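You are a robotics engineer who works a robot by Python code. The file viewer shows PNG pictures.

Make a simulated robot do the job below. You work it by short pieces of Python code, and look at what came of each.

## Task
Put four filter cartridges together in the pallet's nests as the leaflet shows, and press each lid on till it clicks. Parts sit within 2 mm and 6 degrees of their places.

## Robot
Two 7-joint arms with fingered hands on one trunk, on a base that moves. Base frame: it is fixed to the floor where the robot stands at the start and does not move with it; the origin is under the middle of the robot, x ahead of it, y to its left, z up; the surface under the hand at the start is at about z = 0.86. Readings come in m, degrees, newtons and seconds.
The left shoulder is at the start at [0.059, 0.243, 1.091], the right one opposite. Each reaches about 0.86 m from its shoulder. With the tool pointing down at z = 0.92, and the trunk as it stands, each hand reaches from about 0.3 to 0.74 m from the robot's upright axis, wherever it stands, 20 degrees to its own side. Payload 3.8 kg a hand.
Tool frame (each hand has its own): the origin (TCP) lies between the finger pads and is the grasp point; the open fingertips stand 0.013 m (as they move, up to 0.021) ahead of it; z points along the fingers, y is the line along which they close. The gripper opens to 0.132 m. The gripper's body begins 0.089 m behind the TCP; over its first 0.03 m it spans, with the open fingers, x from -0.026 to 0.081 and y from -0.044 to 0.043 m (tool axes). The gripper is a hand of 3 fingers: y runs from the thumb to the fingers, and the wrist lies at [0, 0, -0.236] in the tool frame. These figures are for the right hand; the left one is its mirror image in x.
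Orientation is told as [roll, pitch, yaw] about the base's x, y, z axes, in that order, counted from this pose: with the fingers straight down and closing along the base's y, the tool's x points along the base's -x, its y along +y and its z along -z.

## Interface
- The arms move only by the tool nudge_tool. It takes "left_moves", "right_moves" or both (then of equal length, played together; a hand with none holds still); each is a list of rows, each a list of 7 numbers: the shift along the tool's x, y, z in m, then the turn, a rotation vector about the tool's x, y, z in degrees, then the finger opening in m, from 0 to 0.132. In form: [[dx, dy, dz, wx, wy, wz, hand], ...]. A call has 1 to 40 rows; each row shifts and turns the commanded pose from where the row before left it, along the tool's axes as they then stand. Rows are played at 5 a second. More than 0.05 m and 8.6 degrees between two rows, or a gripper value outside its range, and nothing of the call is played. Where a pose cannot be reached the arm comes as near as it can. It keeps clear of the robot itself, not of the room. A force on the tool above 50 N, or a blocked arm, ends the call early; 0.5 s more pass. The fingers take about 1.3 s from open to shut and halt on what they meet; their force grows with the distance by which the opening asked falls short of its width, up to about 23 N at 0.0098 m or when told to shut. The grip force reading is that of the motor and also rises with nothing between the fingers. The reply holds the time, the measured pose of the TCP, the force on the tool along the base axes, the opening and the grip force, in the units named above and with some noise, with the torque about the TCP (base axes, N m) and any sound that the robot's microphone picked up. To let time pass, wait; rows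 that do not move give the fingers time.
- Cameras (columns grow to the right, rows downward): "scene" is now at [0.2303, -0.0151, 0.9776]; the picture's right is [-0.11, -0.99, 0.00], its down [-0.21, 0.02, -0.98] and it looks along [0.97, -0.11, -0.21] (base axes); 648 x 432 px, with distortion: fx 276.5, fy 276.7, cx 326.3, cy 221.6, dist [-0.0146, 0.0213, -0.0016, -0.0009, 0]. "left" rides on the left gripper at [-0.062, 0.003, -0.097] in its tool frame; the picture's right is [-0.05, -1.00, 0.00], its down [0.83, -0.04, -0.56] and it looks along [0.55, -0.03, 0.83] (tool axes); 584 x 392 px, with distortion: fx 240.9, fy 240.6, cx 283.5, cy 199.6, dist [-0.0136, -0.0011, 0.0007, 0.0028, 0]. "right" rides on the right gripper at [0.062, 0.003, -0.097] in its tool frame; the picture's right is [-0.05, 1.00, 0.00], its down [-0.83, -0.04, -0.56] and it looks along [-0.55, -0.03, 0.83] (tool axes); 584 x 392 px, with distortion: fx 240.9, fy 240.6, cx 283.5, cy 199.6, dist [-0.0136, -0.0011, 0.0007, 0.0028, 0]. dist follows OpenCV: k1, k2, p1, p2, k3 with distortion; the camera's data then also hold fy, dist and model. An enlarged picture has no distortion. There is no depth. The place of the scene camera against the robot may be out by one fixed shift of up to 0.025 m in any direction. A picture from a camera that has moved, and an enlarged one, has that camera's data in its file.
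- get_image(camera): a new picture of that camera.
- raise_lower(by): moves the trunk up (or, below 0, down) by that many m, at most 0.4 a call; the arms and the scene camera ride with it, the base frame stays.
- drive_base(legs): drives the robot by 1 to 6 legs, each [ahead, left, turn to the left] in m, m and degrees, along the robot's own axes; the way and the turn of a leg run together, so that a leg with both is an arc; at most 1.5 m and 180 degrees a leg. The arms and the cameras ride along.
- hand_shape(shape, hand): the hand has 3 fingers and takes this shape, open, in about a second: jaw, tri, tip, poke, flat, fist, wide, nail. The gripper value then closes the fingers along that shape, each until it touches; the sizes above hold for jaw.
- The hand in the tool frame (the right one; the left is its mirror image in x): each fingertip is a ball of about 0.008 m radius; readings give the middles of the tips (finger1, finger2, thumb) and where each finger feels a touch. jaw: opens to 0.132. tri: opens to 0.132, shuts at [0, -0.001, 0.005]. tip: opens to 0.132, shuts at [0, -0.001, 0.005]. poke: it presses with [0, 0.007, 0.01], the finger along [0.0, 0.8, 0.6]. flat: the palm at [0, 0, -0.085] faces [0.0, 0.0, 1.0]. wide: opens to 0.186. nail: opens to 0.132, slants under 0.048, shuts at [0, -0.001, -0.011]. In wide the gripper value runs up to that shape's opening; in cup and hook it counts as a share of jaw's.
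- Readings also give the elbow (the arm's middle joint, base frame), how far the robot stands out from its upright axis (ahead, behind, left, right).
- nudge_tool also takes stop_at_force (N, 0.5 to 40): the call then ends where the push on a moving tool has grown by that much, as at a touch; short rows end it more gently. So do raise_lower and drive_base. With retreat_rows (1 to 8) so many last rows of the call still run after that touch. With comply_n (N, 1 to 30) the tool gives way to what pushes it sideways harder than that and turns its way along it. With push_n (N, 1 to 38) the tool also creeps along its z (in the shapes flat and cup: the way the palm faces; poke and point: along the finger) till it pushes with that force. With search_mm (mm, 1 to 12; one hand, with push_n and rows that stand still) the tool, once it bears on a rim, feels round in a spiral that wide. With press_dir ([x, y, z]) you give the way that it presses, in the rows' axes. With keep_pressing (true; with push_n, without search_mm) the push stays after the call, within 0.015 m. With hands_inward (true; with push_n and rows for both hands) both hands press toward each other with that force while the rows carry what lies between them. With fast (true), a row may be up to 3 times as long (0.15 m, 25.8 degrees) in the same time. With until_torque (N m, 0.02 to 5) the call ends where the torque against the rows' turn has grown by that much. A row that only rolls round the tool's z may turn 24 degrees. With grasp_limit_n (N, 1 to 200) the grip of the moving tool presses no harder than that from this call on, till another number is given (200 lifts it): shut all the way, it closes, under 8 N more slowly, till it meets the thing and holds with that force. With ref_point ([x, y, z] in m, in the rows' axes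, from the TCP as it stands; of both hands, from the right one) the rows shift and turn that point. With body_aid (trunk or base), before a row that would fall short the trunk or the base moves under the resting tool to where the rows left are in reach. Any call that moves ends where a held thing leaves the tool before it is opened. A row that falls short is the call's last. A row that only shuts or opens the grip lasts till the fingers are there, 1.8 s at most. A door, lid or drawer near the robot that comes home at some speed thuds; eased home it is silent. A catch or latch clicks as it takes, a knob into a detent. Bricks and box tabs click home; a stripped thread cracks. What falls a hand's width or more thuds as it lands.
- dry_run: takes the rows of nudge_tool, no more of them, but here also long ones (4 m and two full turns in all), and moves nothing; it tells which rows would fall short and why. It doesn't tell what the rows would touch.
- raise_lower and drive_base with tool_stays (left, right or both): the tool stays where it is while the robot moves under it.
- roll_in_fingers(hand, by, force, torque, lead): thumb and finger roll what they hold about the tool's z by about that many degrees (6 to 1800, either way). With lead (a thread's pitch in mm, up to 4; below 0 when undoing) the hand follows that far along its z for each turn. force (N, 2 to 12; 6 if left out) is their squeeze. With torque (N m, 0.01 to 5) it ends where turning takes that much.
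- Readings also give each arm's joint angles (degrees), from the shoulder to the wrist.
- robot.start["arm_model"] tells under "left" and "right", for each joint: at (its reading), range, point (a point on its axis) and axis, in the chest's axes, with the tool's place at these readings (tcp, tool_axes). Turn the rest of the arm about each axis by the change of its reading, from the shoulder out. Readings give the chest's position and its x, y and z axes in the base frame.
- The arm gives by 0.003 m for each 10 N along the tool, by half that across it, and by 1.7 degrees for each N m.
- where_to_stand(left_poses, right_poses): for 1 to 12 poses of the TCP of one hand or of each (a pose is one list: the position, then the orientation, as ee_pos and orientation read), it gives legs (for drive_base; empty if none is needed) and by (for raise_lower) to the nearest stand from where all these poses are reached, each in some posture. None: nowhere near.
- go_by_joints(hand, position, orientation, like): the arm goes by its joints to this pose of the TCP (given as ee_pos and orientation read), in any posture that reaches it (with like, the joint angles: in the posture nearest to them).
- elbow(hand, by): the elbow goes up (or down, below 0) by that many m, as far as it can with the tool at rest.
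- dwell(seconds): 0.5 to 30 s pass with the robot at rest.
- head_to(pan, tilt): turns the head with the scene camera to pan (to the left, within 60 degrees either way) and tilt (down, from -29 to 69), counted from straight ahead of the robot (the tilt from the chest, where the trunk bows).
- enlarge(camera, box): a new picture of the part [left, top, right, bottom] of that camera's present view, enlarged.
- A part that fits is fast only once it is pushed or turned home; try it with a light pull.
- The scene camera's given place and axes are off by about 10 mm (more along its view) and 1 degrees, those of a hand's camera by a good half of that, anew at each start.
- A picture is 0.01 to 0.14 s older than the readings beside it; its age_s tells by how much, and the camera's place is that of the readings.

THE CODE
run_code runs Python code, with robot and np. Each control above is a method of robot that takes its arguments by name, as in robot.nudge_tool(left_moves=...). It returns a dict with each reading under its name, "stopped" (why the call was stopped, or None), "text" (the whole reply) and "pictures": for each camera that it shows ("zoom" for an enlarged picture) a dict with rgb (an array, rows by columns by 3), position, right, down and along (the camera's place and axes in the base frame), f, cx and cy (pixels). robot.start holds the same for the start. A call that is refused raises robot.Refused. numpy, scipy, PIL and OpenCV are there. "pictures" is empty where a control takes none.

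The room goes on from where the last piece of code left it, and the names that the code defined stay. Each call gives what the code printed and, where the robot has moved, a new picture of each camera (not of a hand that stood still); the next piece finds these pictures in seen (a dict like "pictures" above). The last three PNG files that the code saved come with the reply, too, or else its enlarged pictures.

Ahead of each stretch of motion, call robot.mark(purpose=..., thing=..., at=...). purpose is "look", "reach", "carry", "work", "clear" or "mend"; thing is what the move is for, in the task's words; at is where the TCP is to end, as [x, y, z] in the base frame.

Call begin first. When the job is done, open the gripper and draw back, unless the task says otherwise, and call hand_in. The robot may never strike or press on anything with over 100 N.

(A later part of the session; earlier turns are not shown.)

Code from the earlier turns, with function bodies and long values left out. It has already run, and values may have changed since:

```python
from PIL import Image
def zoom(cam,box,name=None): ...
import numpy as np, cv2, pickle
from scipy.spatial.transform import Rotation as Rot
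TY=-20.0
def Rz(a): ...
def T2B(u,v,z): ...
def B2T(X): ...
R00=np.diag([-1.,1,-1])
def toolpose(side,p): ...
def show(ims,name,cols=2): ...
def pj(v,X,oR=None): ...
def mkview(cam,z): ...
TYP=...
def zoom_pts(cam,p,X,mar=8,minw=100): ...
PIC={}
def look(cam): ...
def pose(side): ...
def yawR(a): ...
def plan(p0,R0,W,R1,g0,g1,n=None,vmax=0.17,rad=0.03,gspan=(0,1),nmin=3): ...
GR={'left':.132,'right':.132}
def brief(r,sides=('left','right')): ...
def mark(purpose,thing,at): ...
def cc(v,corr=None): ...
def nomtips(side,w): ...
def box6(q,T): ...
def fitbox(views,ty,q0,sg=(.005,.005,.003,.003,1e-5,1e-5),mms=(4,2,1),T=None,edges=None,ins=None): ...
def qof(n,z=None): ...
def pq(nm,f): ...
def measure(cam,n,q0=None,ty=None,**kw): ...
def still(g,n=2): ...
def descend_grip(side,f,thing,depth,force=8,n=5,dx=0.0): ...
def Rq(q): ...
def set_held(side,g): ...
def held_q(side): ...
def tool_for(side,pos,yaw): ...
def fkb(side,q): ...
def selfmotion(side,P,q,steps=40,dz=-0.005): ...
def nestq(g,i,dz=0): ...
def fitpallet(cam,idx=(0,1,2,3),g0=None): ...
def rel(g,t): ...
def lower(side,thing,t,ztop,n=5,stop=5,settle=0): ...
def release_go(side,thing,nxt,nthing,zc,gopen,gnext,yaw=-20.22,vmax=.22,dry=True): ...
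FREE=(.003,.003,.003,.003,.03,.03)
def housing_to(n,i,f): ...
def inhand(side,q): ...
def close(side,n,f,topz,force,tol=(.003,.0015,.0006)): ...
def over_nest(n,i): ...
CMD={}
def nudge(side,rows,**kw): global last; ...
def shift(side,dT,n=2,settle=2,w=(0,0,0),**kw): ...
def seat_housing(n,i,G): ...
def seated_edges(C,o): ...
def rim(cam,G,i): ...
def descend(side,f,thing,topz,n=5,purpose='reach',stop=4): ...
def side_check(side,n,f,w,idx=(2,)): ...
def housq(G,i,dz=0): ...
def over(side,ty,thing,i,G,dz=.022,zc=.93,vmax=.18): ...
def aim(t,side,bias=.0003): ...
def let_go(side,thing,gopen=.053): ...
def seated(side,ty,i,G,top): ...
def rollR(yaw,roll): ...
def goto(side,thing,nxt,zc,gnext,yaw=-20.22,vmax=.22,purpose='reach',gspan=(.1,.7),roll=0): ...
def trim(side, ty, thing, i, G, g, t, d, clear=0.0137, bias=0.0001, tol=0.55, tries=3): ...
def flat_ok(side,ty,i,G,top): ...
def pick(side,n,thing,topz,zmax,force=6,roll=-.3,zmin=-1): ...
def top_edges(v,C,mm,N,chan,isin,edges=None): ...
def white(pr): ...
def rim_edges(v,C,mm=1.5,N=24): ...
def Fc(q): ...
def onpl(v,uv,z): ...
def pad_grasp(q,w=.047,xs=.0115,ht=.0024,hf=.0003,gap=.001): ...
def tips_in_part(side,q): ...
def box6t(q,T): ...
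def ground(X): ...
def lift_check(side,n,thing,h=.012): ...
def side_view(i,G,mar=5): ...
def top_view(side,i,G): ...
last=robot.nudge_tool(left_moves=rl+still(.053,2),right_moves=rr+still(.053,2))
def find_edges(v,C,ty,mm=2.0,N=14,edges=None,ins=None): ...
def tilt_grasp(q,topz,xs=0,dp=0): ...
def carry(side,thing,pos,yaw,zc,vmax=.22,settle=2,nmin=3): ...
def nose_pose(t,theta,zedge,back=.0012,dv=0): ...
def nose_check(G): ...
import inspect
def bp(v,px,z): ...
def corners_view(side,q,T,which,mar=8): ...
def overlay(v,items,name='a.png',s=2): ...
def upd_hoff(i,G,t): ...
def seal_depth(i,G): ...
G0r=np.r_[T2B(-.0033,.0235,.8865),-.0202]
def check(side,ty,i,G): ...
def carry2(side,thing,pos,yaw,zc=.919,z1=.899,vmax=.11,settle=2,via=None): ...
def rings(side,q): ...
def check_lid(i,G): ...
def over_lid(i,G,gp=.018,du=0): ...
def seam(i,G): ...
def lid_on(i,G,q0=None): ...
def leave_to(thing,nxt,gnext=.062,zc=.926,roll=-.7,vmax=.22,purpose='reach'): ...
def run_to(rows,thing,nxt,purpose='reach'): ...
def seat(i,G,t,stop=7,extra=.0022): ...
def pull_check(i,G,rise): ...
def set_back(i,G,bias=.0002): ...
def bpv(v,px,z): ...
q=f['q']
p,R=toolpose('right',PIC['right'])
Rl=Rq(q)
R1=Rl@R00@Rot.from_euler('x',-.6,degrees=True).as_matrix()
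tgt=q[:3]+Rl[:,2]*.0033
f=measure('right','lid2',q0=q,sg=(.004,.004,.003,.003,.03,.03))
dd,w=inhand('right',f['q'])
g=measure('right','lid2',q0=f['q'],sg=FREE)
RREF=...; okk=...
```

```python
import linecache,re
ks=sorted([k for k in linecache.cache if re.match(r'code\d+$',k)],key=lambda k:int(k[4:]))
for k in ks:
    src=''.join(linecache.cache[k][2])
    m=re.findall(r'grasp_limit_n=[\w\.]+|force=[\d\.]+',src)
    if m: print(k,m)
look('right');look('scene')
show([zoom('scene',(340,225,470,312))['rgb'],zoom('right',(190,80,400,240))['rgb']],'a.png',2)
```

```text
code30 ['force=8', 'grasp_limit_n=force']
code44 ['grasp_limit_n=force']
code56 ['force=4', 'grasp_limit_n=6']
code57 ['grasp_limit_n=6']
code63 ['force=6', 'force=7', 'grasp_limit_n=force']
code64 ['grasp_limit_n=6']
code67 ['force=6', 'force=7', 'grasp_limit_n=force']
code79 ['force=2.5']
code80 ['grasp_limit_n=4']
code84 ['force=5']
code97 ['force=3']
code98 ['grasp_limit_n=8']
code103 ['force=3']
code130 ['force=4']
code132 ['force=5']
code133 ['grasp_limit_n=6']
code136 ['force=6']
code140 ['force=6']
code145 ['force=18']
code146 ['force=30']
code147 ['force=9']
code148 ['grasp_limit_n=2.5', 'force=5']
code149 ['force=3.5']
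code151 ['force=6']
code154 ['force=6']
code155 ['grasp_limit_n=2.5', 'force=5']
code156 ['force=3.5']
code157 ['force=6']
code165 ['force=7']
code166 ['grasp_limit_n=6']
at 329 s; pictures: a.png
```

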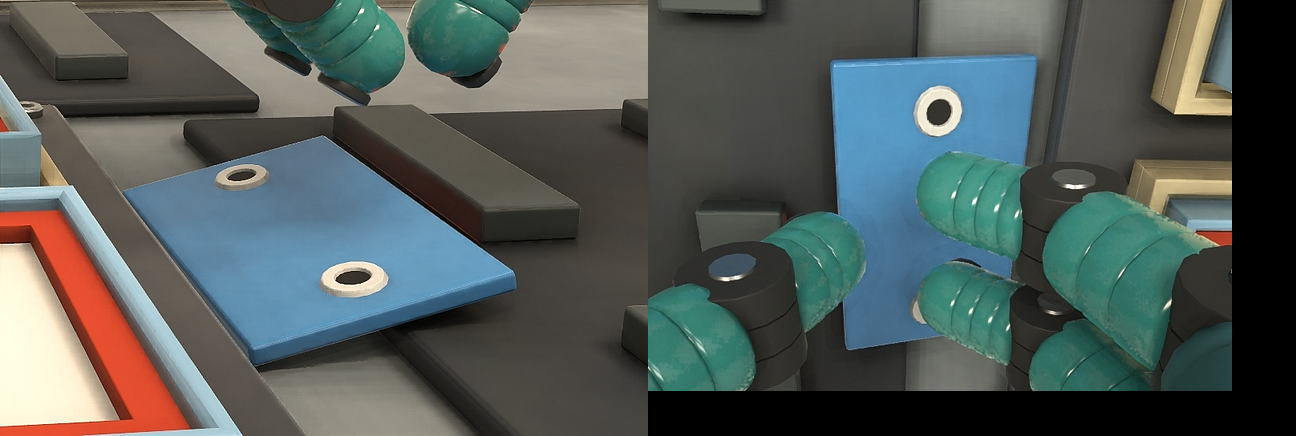

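```python
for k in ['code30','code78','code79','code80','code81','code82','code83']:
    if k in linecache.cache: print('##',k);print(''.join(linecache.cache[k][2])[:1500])
q0=np.r_[T2B(.018,-.111,.868),-.018,np.radians(-11),0]
f=measure('right','lid2',q0=q0,ty='lid',sg=(.008,.006,.004,.008,.15,.1),mms=(6,4,3,2,1));q=f['q']
print((np.array([B2T(x) for x in box6(q,TYP['lid'])])*1000).round(1))
vs=zoom_pts('scene',PIC['scene'],box6(q,TYP['lid']),mar=8)
vb=mkview('right',zoom('right',(130,20,490,262)))
show(f['ims']+[overlay(vs,[(q,(0,255,0),TYP['lid'])],name=None,s=1),vb['rgb']],'a.png',2)
```

```text
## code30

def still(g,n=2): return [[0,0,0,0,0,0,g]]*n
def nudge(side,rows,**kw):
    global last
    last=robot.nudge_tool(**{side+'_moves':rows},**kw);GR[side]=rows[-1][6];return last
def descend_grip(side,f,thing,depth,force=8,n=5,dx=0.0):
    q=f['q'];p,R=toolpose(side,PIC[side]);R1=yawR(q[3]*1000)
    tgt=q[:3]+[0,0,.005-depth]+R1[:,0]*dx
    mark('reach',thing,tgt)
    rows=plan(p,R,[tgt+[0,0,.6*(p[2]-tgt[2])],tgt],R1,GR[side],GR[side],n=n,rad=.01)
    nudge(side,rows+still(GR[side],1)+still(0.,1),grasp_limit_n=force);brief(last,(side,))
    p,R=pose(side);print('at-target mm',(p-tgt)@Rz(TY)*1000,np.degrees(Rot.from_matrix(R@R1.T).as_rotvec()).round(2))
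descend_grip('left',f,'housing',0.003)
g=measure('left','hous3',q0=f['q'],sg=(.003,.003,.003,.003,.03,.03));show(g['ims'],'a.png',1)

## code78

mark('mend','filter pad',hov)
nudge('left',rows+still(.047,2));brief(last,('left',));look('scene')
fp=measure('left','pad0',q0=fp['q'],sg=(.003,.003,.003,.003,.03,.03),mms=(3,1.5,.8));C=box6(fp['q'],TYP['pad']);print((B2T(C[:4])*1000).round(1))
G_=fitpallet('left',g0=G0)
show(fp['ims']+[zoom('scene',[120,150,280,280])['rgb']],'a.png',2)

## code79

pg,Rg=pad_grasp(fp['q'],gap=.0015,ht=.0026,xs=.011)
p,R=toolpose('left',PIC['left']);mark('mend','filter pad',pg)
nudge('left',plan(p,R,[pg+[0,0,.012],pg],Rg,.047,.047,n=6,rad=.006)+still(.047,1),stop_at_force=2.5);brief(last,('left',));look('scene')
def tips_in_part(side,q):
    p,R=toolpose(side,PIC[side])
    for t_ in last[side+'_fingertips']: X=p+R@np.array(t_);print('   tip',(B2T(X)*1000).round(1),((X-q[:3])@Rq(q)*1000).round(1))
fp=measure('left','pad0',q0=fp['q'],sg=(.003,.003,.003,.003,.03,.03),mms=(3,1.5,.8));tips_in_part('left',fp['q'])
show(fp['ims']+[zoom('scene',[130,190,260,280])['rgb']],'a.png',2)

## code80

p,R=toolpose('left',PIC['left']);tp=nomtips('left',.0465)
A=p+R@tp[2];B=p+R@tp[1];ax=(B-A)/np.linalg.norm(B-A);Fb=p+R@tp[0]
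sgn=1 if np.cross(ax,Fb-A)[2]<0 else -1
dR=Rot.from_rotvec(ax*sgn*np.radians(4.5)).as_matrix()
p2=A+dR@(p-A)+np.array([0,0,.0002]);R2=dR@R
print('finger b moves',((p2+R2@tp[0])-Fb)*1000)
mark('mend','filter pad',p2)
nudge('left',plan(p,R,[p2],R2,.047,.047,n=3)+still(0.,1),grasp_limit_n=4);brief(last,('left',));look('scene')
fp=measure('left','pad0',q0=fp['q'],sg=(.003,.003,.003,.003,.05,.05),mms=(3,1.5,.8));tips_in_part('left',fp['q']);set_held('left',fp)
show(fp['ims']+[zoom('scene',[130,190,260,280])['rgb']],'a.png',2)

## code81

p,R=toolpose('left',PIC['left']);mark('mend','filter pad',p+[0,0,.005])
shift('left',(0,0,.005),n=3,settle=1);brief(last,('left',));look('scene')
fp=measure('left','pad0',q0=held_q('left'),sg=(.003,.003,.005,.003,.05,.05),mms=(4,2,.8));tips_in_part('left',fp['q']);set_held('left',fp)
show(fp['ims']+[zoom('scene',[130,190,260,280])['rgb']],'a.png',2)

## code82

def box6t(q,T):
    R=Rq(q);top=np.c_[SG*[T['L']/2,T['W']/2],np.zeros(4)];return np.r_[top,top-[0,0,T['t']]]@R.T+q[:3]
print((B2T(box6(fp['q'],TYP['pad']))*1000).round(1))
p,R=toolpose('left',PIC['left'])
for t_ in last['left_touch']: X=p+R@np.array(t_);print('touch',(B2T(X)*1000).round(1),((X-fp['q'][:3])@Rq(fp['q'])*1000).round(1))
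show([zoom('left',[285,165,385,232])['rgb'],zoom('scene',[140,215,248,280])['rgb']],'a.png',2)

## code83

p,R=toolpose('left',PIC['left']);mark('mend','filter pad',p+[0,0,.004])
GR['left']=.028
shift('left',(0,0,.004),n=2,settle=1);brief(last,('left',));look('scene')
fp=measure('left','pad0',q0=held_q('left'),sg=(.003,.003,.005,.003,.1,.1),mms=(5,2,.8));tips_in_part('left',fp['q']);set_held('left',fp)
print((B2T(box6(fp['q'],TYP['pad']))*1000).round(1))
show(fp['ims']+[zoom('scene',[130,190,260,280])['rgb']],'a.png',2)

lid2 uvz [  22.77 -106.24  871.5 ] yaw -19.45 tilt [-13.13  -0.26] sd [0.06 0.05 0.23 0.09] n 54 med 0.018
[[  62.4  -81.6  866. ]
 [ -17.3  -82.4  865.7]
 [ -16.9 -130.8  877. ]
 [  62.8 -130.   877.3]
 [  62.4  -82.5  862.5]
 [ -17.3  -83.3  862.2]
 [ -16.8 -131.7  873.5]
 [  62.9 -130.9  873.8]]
at 329 s; pictures: a.png
```

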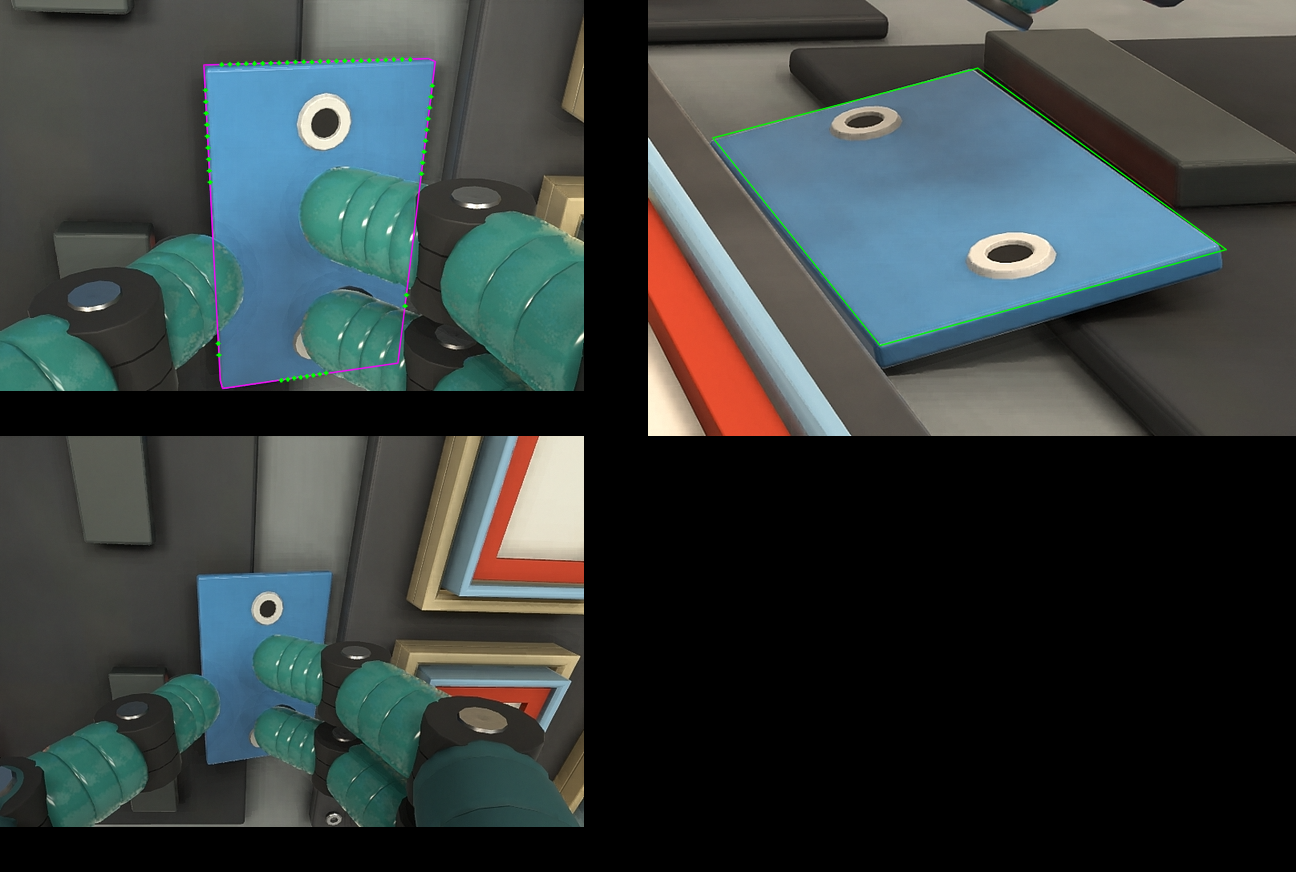

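```python
for nm,px,z in [('tray edge',(252,10),.866),('tray edge',(251,120),.866),('tray edge far',(243,380),.866),('tray foot',(256,60),.8596),('pallet foot',(362,10),.8596),('pallet top',(375,10),.873),('lidblock0 far-left',(151,107),.874),('sealblock0 near-left',(165,238),.874),('sealblock0 near-right',(109,238),.874)]:
    print(nm,(B2T(bpv(vb,px,z))*1000).round(1))
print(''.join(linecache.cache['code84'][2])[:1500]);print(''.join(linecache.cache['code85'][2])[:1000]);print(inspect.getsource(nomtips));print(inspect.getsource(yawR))
v2=zoom('right',(255,20,375,110))
show([v2['rgb'],zoom('scene',(350,250,450,316))['rgb']],'a.png',2)
```

```text
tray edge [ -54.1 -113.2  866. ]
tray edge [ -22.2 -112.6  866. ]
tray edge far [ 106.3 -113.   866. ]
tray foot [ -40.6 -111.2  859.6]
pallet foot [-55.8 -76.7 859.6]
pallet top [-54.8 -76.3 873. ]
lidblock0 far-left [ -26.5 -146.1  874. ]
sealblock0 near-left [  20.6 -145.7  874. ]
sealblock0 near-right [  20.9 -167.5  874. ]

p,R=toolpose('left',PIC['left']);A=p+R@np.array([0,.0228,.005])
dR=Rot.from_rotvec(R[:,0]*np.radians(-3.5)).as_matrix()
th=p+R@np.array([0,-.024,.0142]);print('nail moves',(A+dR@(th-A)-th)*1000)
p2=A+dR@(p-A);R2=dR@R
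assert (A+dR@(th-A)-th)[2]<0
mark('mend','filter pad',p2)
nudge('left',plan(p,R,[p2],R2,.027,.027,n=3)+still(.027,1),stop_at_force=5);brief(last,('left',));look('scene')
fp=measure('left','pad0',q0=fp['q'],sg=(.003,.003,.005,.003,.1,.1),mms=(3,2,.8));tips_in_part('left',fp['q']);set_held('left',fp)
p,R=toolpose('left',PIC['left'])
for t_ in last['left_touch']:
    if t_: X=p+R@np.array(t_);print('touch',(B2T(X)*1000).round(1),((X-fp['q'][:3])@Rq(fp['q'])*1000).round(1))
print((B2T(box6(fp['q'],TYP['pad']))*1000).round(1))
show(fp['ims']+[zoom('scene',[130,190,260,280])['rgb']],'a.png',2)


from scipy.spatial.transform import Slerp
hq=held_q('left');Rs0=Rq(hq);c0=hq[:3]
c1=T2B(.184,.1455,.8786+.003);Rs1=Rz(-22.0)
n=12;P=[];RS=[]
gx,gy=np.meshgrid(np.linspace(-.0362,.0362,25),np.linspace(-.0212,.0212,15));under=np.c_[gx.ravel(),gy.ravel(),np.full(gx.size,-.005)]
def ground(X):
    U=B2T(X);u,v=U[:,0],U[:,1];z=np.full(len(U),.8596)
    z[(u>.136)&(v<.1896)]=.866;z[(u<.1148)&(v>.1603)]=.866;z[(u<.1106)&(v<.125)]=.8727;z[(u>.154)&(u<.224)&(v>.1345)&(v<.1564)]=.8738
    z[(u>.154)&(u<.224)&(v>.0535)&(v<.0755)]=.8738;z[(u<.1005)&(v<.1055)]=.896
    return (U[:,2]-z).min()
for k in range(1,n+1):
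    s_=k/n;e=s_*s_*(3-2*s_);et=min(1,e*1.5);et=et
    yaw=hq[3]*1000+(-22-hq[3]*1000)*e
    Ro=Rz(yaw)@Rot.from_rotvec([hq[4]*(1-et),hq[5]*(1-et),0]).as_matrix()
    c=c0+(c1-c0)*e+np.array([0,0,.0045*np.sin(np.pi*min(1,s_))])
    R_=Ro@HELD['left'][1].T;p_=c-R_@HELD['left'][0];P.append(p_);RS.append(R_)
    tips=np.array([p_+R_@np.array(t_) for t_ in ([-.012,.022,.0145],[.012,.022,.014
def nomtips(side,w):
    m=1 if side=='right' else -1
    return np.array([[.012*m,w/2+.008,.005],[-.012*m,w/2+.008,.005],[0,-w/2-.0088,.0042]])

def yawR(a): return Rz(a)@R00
at 329 s; pictures: a.png
```

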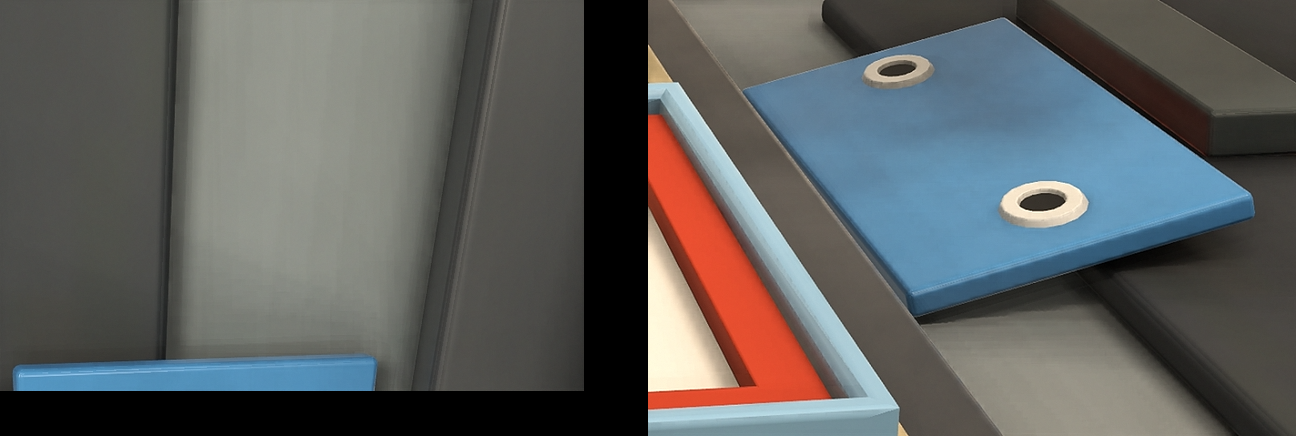

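```python
def end_R(q,sgn):
    Rl=Rq(q);z=-Rl[:,2];y=sgn*Rl[:,0];return np.c_[np.cross(y,z),y,z]
p,R=toolpose('right',PIC['right']);Rl=Rq(q)
hov=q[:3]+Rl@np.array([0,.004,.045])
print(B2T(hov))
for sgn in (1,-1):
    R1=end_R(q,sgn);rows=plan(p,R,[hov],R1,.029,.06)
    t=housq(G0r,0,.016);R2=end_R(np.r_[t[:4],0,0],sgn)
    r2=plan(hov,R1,[q[:3]+Rl@np.array([0,.004,.003])],R1,.09,.09,n=3);r3=plan(q[:3]+Rl@np.array([0,.004,.003]),R1,[hov,t[:3]+[0,0,.015],t[:3]-[0,0,.01]],R2,0,0,n=10)
    print(sgn,len(rows),robot.dry_run(right_moves=rows+r2+r3)['text'])
print(robot.start['arm_model']['right'])
```

```text
[ 0.0224 -0.0921  0.9144]
1 21 every row is in reach
right fingertips at the last pose, as now bent (base frame): [[0.693, 0.003, 0.896], [0.685, -0.02, 0.896], [0.667, -0.001, 0.897]]
-1 19 every row is in reach
right fingertips at the last pose, as now bent (base frame): [[0.664, -0.013, 0.896], [0.672, 0.01, 0.896], [0.69, -0.009, 0.897]]
{'at': [119.36, 35.23, -50.5, 91.9, 100.71, -115.16, -2.88], 'range': [[-66.0, 170.0], [-23.0, 147.0], [-147.0, 147.0], [2.0, 144.0], [-164.0, 164.0], [-115.0, 115.0], [-172.0, 172.0]], 'point': [[0.02, -0.1739, 0.0], [0.0378, -0.2339, 0.029], [0.1179, -0.2492, 0.081], [0.3019, -0.2583, 0.2147], [0.3138, -0.176, 0.2697], [0.2873, 0.007, 0.352], [0.3096, 0.007, 0.3018]], 'axis': [[0.0, -0.9553, 0.2955], [0.4903, -0.2576, -0.8326], [0.8287, -0.158, 0.5369], [-0.55, -0.4076, 0.7289], [-0.131, 0.9041, 0.4067], [0.9127, -0.0502, 0.4056], [0.4061, -0.0004, -0.9138]], 'slides': [False, False, False, False, False, False, False], 'tcp': [0.3833, 0.0069, 0.1361], 'tool_axes': [[-0.9138, -0.0001, -0.4061], [0.0001, 1.0, -0.0004], [0.4061, -0.0004, -0.9138]]}
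at 329 s; pictures: scene, right
```

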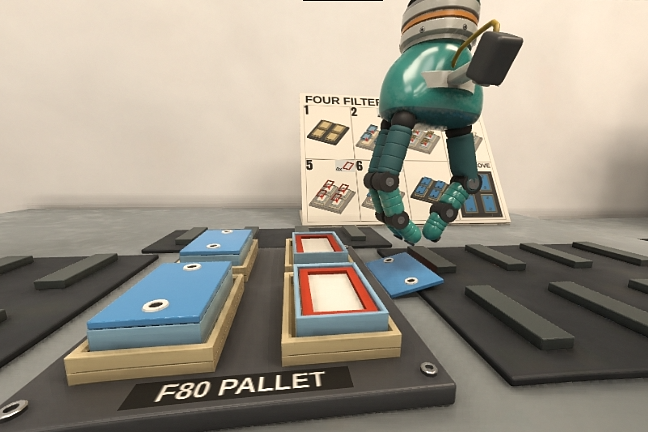

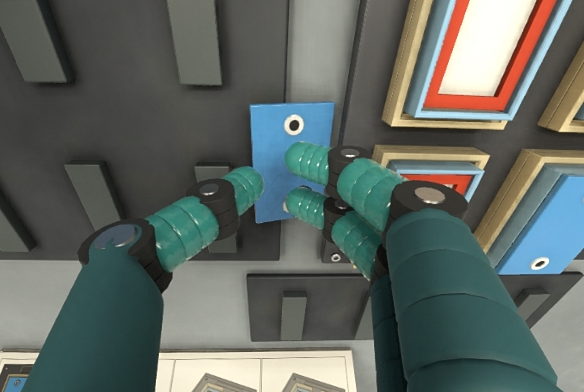

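```python
look('right');p,R=toolpose('right',PIC['right']);R1=end_R(q,-1);CMD.clear()
rows=plan(p,R,[hov],R1,.012,.07,gspan=(.5,1),n=16)
print(max(np.linalg.norm(r[3:6]) for r in rows))
if max(np.linalg.norm(r[3:6]) for r in rows)>8.5: rows=plan(p,R,[hov],R1,.012,.07,gspan=(.5,1),n=17)
mark('mend','lid',hov);nudge('right',rows,grasp_limit_n=200);brief(last,('right',))
last=robot.hand_shape(shape='tip',hand='right');GR['right']=.132;brief(last,('right',))
look('right');look('scene');print(last['right_fingertips'])
```

```text
8.123811822209786
   [meas-cmd] [ 0.2  -0.05 -0.3 ] [0.22 0.01 0.19]
t 333.1 stopped None
right [0.6309, -0.0582, 0.9129] [-0.3, 12.8, 70.6] F [-0.9, -0.1, 0.7] w 0.0694 gf 0.0 tips [[0.0118, 0.0414, 0.0058], [-0.0123, 0.0421, 0.0066], [0.0, -0.044, 0.0048]] q [112.8, 48.4, -74.4, 100.9, 92.9, -102.3, -103.7]
  > right joints allow a turn about the tool's z of: [270.0, -60.0]
t 334.0 stopped None
right [0.6306, -0.0587, 0.9128] [-0.3, 12.8, 70.6] F [-0.4, 0.9, -0.2] w 0.1314 gf 0.0 tips [[0.0119, 0.0732, 0.0056], [-0.0119, 0.0732, 0.0066], [0.0002, -0.0739, 0.0059]] q [112.8, 48.5, -74.4, 101.0, 92.8, -102.2, -103.6]
[[0.0119, 0.0732, 0.0056], [-0.0119, 0.0732, 0.0066], [0.0002, -0.0739, 0.0059]]
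at 334 s; pictures: scene, right
```

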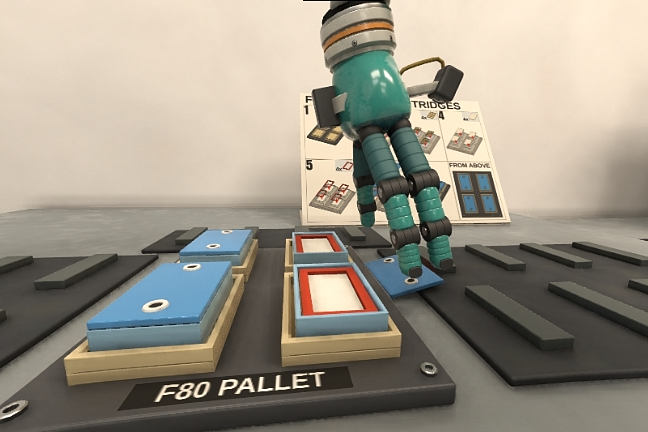

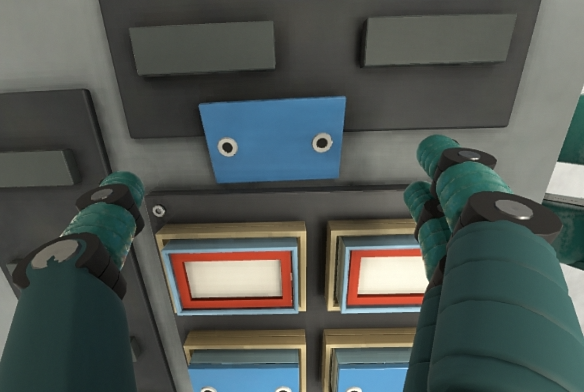

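```python
f=measure('right','lid2',q0=q,ty='lid',sg=(.004,.004,.004,.004,.1,.05),mms=(4,2,1));q=f['q']
print((np.array([B2T(x) for x in box6(q,TYP['lid'])])*1000).round(1));print(rings('right',q))
G=fitpallet('right',g0=G0r)
vb=mkview('right',zoom('right',(110,40,430,255)))
im=cv2.resize(vb['rgb'],None,fx=2,fy=2,interpolation=cv2.INTER_CUBIC)
for v_,z_,c in [(-.1113,.866,(255,0,0)),(-.1113,.8596,(255,255,0)),(-.076,.8727,(0,255,0)),(-.076,.8596,(0,255,255)),(-.1462,.874,(255,0,255))]:
    uv=pj(vb,np.array([T2B(-.08,v_,z_),T2B(.11,v_,z_)]),cc(vb));cv2.polylines(im,[np.round((uv*2+.5)*16).astype(np.int32)],False,c,1,cv2.LINE_AA,4)
Image.fromarray(im).save('b.png');show(f['ims'],'a.png',1)
```

```text
lid2 uvz [  23.92 -107.31  872.49] yaw -19.23 tilt [-14.57   0.03] sd [0.05 0.03 0.1  0.07] n 86 med 0.017
[[  63.4  -82.7  866.2]
 [ -16.2  -83.8  866.3]
 [ -15.6 -131.9  878.8]
 [  64.1 -130.8  878.7]
 [  63.5  -83.6  862.7]
 [ -16.2  -84.7  862.8]
 [ -15.6 -132.8  875.3]
 [  64.1 -131.7  875.2]]
[[-28.1769   0.1404   0.5   ]
 [ 28.0363   0.1108   0.5   ]]
pallet [ -1.11  22.09 888.29] -20.12 n {0: 74, 1: 60, 2: 43, 3: 47} med 0.043
at 334 s; pictures: b.png, a.png
```

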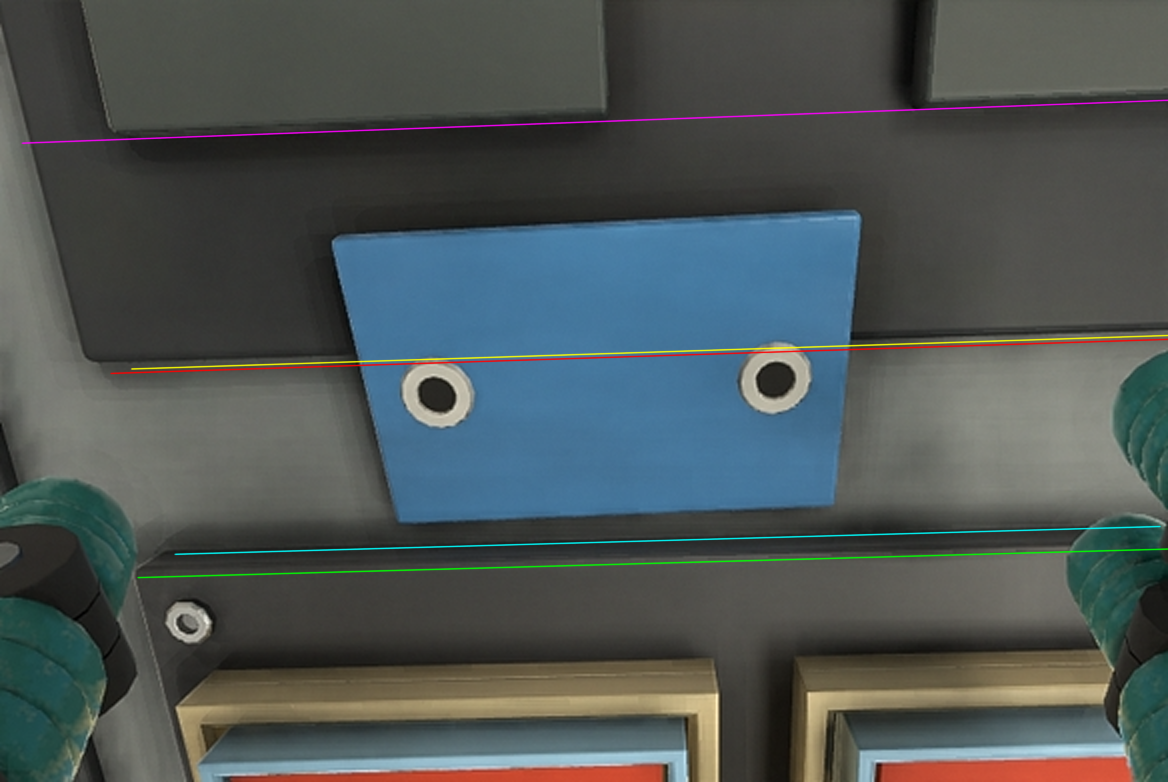

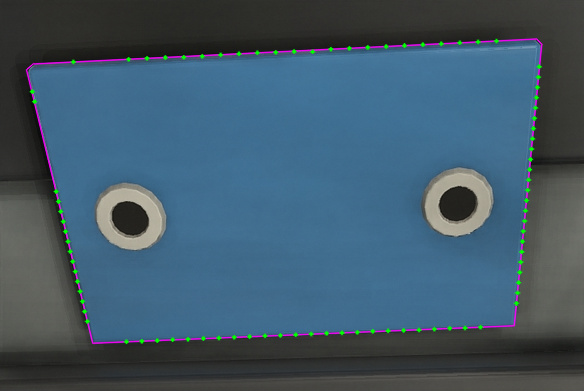

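```python
def grasp_from(q,tipsT,tipsL):
    X=q[:3]+tipsL@Rq(q).T;a=tipsT-tipsT.mean(0);b=X-X.mean(0)
    Rr,_=Rot.align_vectors(b,a);R=Rr.as_matrix();return X.mean(0)-R@tipsT.mean(0),R
w=.0795;TT=np.array([[.012,w/2+.008,.0053],[-.012,w/2+.008,.0053],[0,-w/2-.0088,.0042]])
TL=np.array([[-.0466,-.0211,-.0006],[-.0495,.0027,-.0009],[.0476,.0026,-.0008]])
pg,Rg=grasp_from(q,TT,TL)
for w_ in (.0795,.089):
    T_=TT+np.array([[0,1,0],[0,1,0],[0,-1,0]])*(w_-w)/2
    print((B2T(pg+T_@Rg.T)*1000).round(1),(((pg+T_@Rg.T)-q[:3])@Rq(q)*1000).round(1))
p,R=toolpose('right',PIC['right']);print(np.degrees(Rot.from_matrix(R.T@Rg).as_rotvec()))
pre=pg-Rg[:,2]*.007
rows=plan(p,R,[pg-Rg[:,2]*.022,pre],Rg,.132,.089,n=6,gspan=(0,.6))
print(robot.dry_run(right_moves=rows)['text'])
CMD.clear();mark('mend','lid',pg);nudge('right',rows+still(.089,2));brief(last,('right',));look('scene')
f=measure('right','lid2',q0=q,ty='lid',sg=(.004,.004,.004,.004,.02,.02),mms=(3,2,1));q=f['q'];tips_in_part('right',q)
G=fitpallet('right',g0=G)
show(f['ims']+[zoom('scene',(330,215,480,315))['rgb']],'a.png',2)
```

```text
[[ -22.4 -128.5  877.2]
 [ -25.6 -105.6  871. ]
 [  71.4 -104.4  871. ]] [[-46.6 -21.1  -0.6]
 [-49.5   2.7  -0.9]
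 [ 47.6   2.6  -0.8]]
[[ -27.1 -129.1  877.4]
 [ -30.3 -106.2  871.2]
 [  76.1 -103.8  870.8]] [[-51.3 -21.7  -0.5]
 [-54.2   2.1  -0.8]
 [ 52.3   3.2  -0.9]]
[-1.0151  2.4203 -7.1412]
every row is in reach
right fingertips at the last pose, as now bent (base frame): [[0.552, -0.07, 0.883], [0.557, -0.047, 0.877], [0.698, -0.09, 0.875]]
   [meas-cmd] [-0.23  1.53 -0.38] [-0.1  -0.22  0.12]
t 335.7 stopped None
right [0.6267, -0.0718, 0.8822] [2.3, 15.3, 78.1] F [0.2, 0.1, 0.1] w 0.0878 gf 0.0 tips [[0.0122, 0.052, 0.0051], [-0.0115, 0.051, 0.0054], [0.0001, -0.0529, 0.0042]] q [110.2, 48.3, -76.6, 100.9, 89.8, -101.8, -111.5]
  > left_mean force: [0.44, 0.09, -0.36]
  > right_mean force: [-0.06, 0.43, -0.23]
  > right joints allow a turn about the tool's z of: [280.0, -60.0]
lid2 uvz [  23.24 -105.73  871.95] yaw -19.28 tilt [-14.29   0.15] sd [0.05 0.03 0.07 0.08] n 87 med 0.02
   tip [ -26.7 -125.9  883.9] [-50.2 -21.9   6.6]
   tip [ -28.9 -103.2  877.3] [-52.1   1.8   5.8]
   tip [  75.6 -100.4  877.4] [52.4  3.1  6.6]
pallet [ -2.34  25.52 885.06] -20.07 n {0: 71, 2: 56} med 0.094
at 336 s; pictures: scene, right, a.png
```

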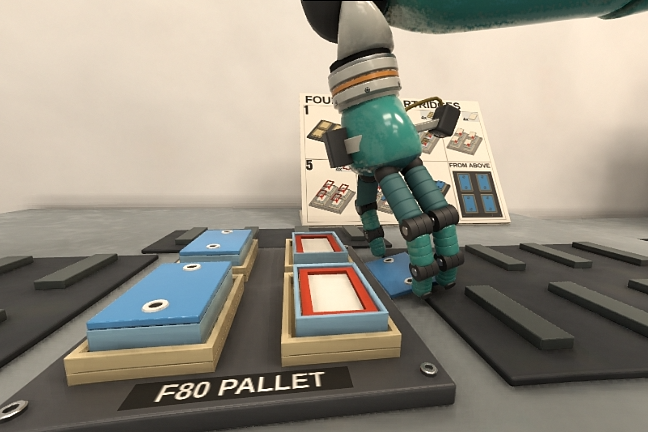

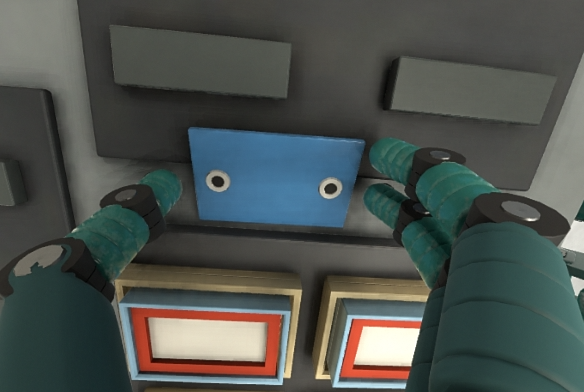

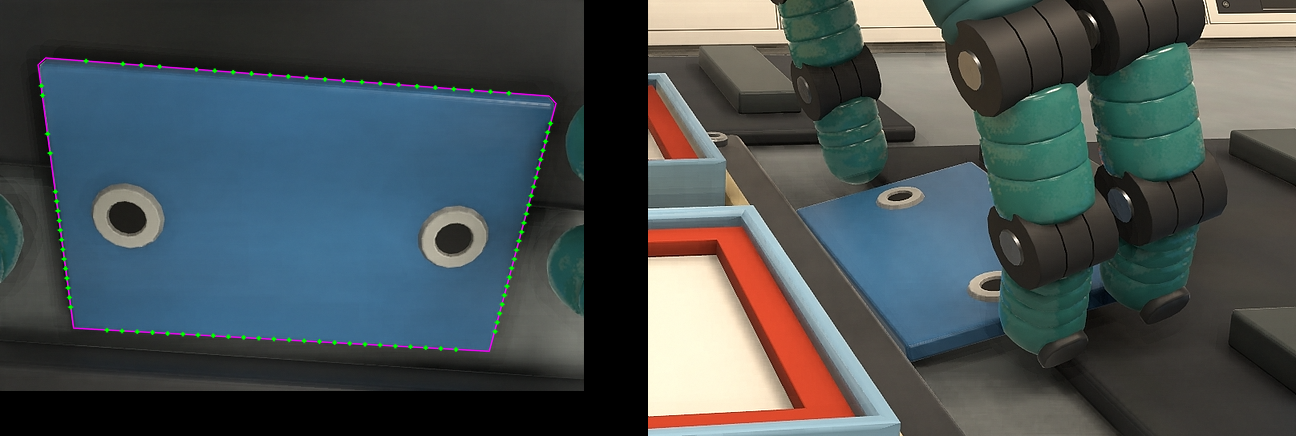

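```python
mark('mend','lid',pg)
nudge('right',[[0,.0008,.002,0,0,0,.089],[0,.0002,.002,0,0,0,.089]]+[[0,0,.0012,0,0,0,.089]]*3+still(.089,2),stop_at_force=2.5);brief(last,('right',));look('scene')
f=measure('right','lid2',q0=q,ty='lid',sg=(.004,.004,.004,.004,.02,.02),mms=(3,2,1));q=f['q'];tips_in_part('right',q)
show(f['ims']+[zoom('scene',(330,215,480,315))['rgb']],'a.png',2)
```

```text
[meas-cmd] [0.23 1.02 3.45] [-0.02 -0.24  0.04]
t 337.0 stopped stopped in row 4 (right hand): the force on the tool changed by as much as was asked; the commanded pose now lies on the row's line, as far along as the tool got
right [0.6254, -0.0734, 0.8796] [2.4, 15.3, 78.1] F [-0.3, -0.6, 0.7] w 0.0879 gf 0.0 tips [[0.0122, 0.052, 0.0051], [-0.0115, 0.051, 0.0054], [0.0001, -0.0529, 0.0042]] q [109.8, 48.5, -76.7, 101.3, 89.6, -101.6, -111.3]
  > right joints allow a turn about the tool's z of: [280.0, -60.0]
  > stopped in row 4 (right hand): the force on the tool changed by as much as was asked; the commanded pose now lies on the row's line, as far along as the tool got
lid2 uvz [  24.06 -107.05  871.67] yaw -19.31 tilt [-14.31   0.06] sd [0.05 0.04 0.06 0.09] n 90 med 0.022
   tip [ -27.3 -128.5  880.4] [-51.6 -22.3   3.2]
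   tip [ -29.5 -105.8  873.8] [-53.5   1.3   2.5]
   tip [  75.  -103.1  874. ] [51.   2.6  3.1]
at 337 s; pictures: scene, right, a.png
```

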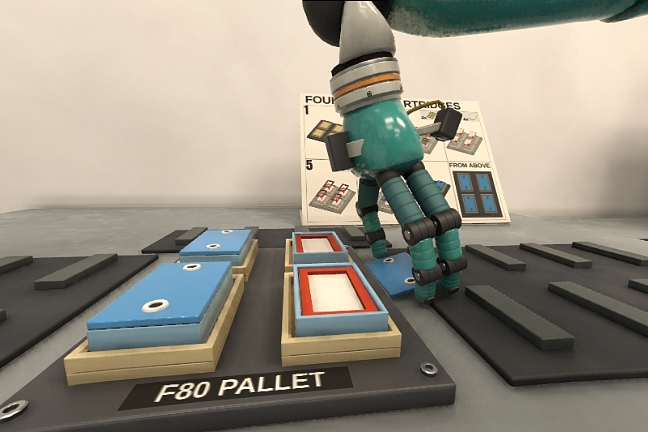

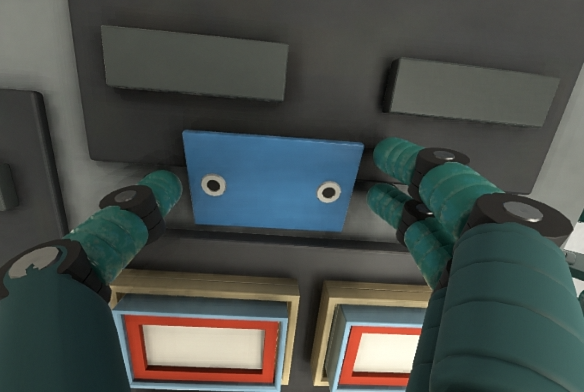

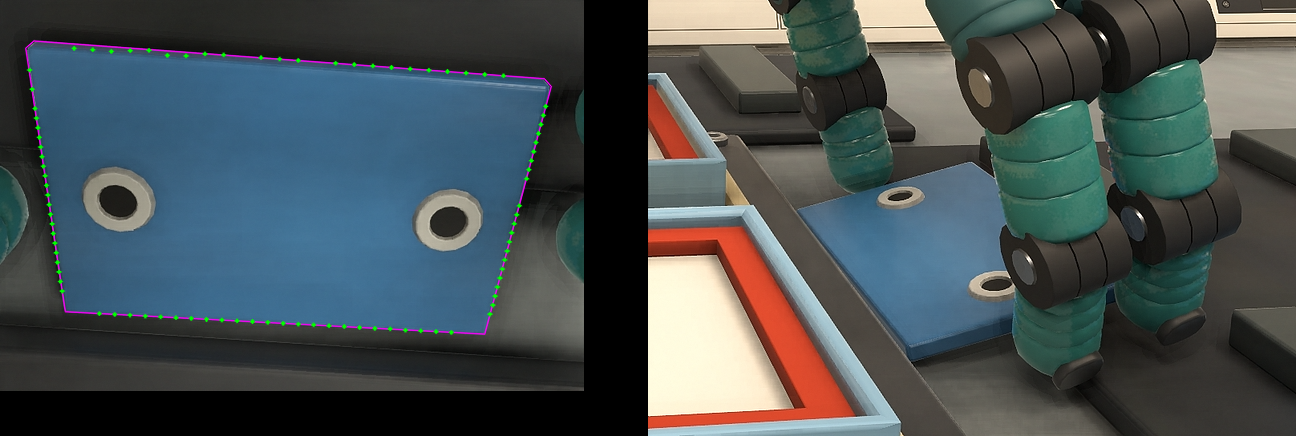

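```python
show([zoom('scene',(395,265,485,325))['rgb'],zoom('right',(335,130,455,210))['rgb'],zoom('right',(110,135,230,215))['rgb']],'a.png',2)
```

```text
at 337 s; pictures: a.png
```

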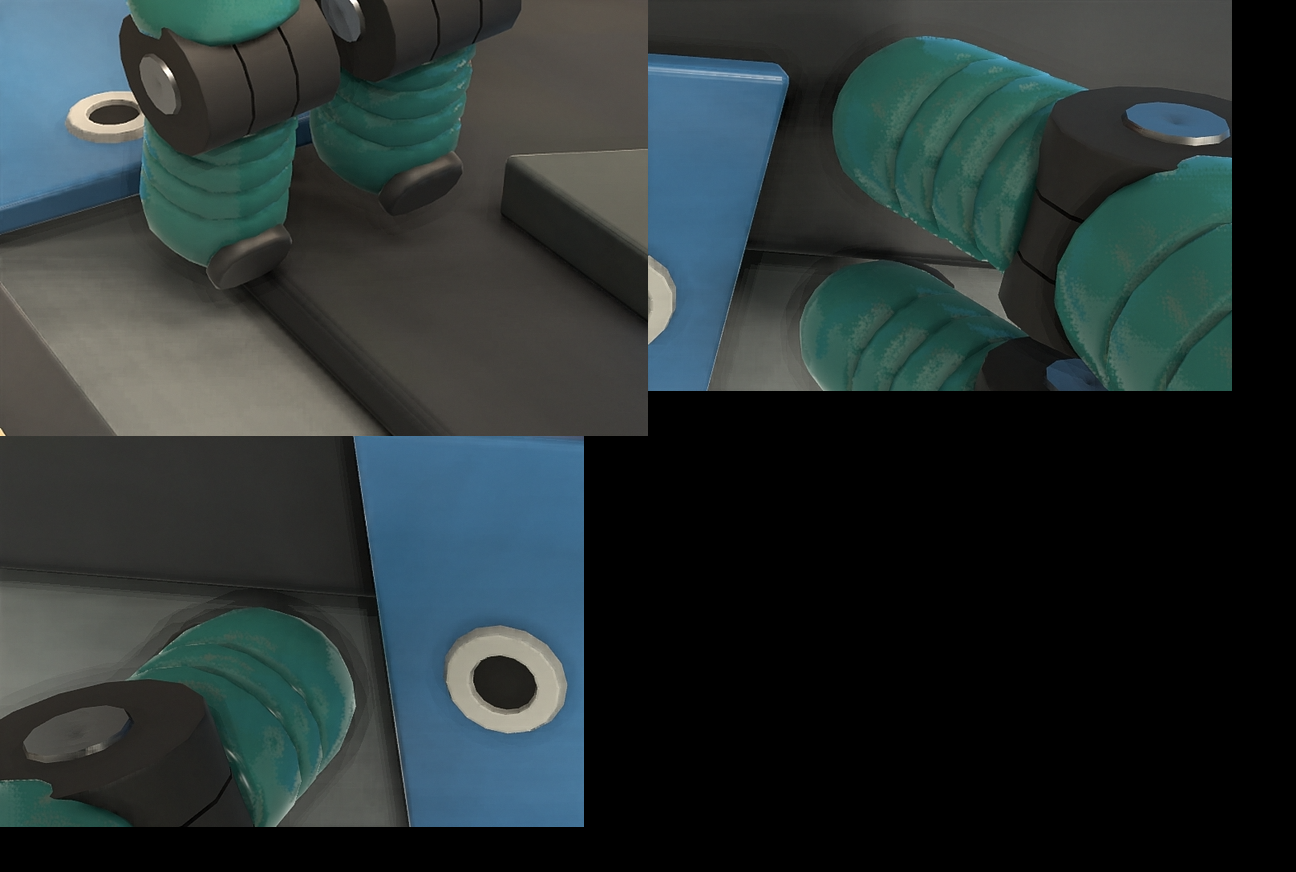

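```python
p,R=toolpose('right',PIC['right']);Rl=Rq(q)
T_=TT+np.array([[0,1,0],[0,1,0],[0,-1,0]])*(.088-w)/2
cur=((p+T_@R.T)-q[:3])@Rl;print((cur*1000).round(1))
TL2=cur.copy();TL2[:2,1]+=.0021;TL2[2,1]+=.0002;TL2[:,2]=[-.0004,-.0008,-.0004]
pg,Rg=grasp_from(q,T_,TL2);print((B2T(pg+T_@Rg.T)*1000).round(1),np.degrees(Rot.from_matrix(R.T@Rg).as_rotvec()))
mid=pg-Rg[:,2]*.0032
rows=plan(p,R,[mid],Rg,.089,.089,n=2)+plan(mid,Rg,[pg],Rg,.089,.089,n=3)
CMD.clear();mark('mend','lid',pg);nudge('right',rows+still(.089,2),stop_at_force=5);brief(last,('right',));look('scene')
f=measure('right','lid2',q0=q,ty='lid',sg=(.004,.004,.004,.004,.02,.02),mms=(3,2,1));q=f['q'];tips_in_part('right',q)
show(f['ims']+[zoom('scene',(380,250,485,320))['rgb']],'a.png',2)
```

```text
[[-51.6 -22.1   3. ]
 [-54.6   1.7   2.6]
 [ 50.9   2.7   3.1]]
[[ -27.6 -127.2  876.3]
 [ -30.4 -104.2  870. ]
 [  75.1 -103.7  870.5]] [-0.0801 -0.0958  0.9917]
   [meas-cmd] [-1.24  0.52  0.61] [0.02 0.15 0.09]
t 338.6 stopped None
right [0.6252, -0.0733, 0.8757] [2.2, 15.2, 77.2] F [0.5, 2.8, 0.9] w 0.0879 gf 0.2 tips [[0.0122, 0.052, 0.0051], [-0.0115, 0.051, 0.0054], [0.0001, -0.0529, 0.0042]] q [109.4, 48.4, -76.8, 101.2, 89.4, -101.3, -110.4]
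  > left_mean force: [0.13, -0.12, 0.14]
  > right_mean force: [0.83, 1.78, 1.76]
  > right_touch: [-, [-0.0067, 0.0551, 0.0137], [-0.0054, -0.0597, 0.0128]]
  > right joints allow a turn about the tool's z of: [280.0, -60.0]
lid2 uvz [  22.99 -106.82  872.23] yaw -19.31 tilt [-14.25   0.13] sd [0.06 0.03 0.07 0.09] n 84 med 0.014
   tip [ -28.8 -126.9  877.3] [-52.  -20.1  -0. ]
   tip [ -30.6 -104.2  870.8] [-53.6   3.6  -0.7]
   tip [  73.9 -103.2  871. ] [51.   3.3 -0.3]
at 339 s; pictures: scene, right, a.png
```

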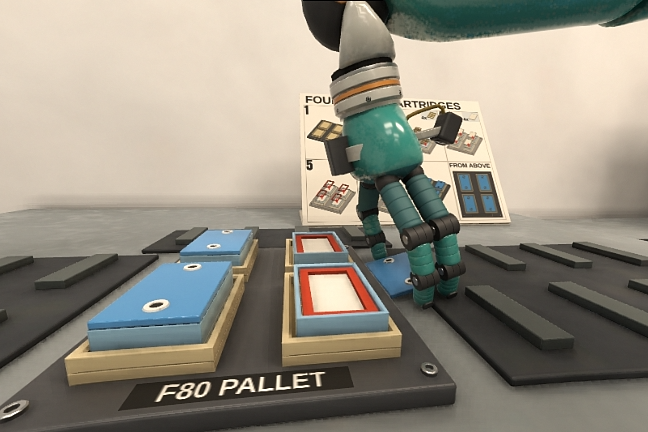

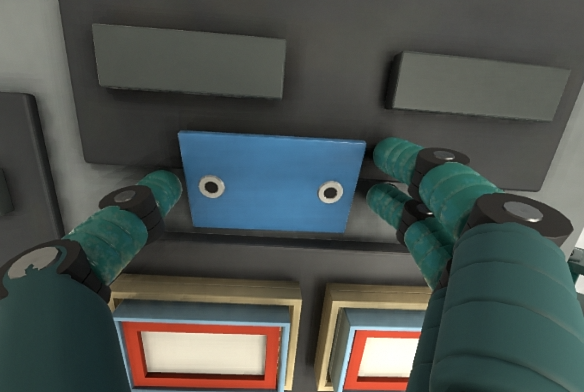

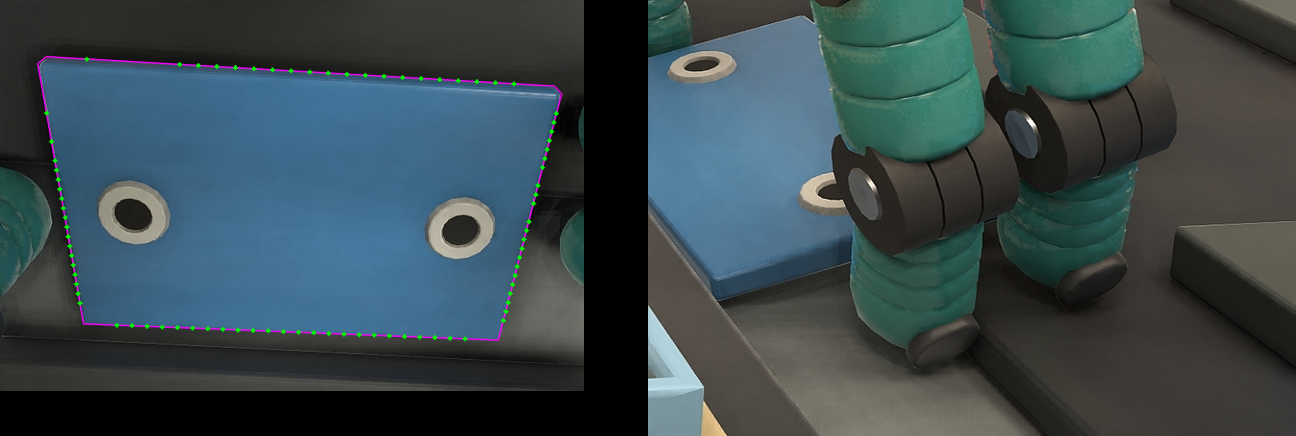

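```python
mark('mend','lid',pose('right')[0])
nudge('right',still(.082,1)+still(.075,3));brief(last,('right',));look('scene')
f=measure('right','lid2',q0=q,ty='lid',sg=(.004,.004,.004,.004,.05,.03),mms=(3,2,1));q=f['q'];tips_in_part('right',q)
def touches(q):
    p,R=toolpose('right',PIC['right'])
    for t_ in last.get('right_touch') or []:
        if t_: X=p+R@np.array(t_);print('   touch',((X-q[:3])@Rq(q)*1000).round(1))
touches(q)
show(f['ims']+[zoom('scene',(360,240,485,323))['rgb']],'a.png',2)
```

```text
[meas-cmd] [-0.44 -0.7   0.12] [-0.13  0.06  0.13]
t 340.3 stopped None
right [0.6244, -0.0745, 0.8755] [2.2, 15.3, 77.2] F [0.8, 0.7, 2.6] w 0.0769 gf 4.4 tips [[0.0121, 0.0485, 0.005], [-0.0121, 0.0468, 0.0047], [-0.0004, -0.0468, 0.0039]] q [109.4, 48.4, -76.8, 101.2, 89.3, -101.4, -110.4]
  > left_mean force: [0.02, 0.09, 0.15]
  > right_mean force: [0.78, 1.38, 2.39]
  > right_touch: [[0.0116, 0.0427, 0.0061], [-0.0104, 0.0429, 0.0085], [-0.0012, -0.0419, 0.0066]]
  > right joints allow a turn about the tool's z of: [280.0, -60.0]
lid2 uvz [  21.6  -107.74  871.58] yaw -18.49 tilt [-14.27   0.5 ] sd [0.07 0.04 0.09 0.09] n 71 med 0.021
   tip [ -24.5 -127.6  876.7] [-46.7 -19.3  -0. ]
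   tip [ -25.7 -104.2  870.5] [-47.2   4.9  -0.2]
   tip [  68.6 -104.5  870.9] [47.1  2.1  0.3]
   touch [-40.9 -18.3  -1.2]
   touch [-43.2   3.5  -4. ]
   touch [42.1  2.3 -2.4]
at 340 s; pictures: scene, right, a.png
```

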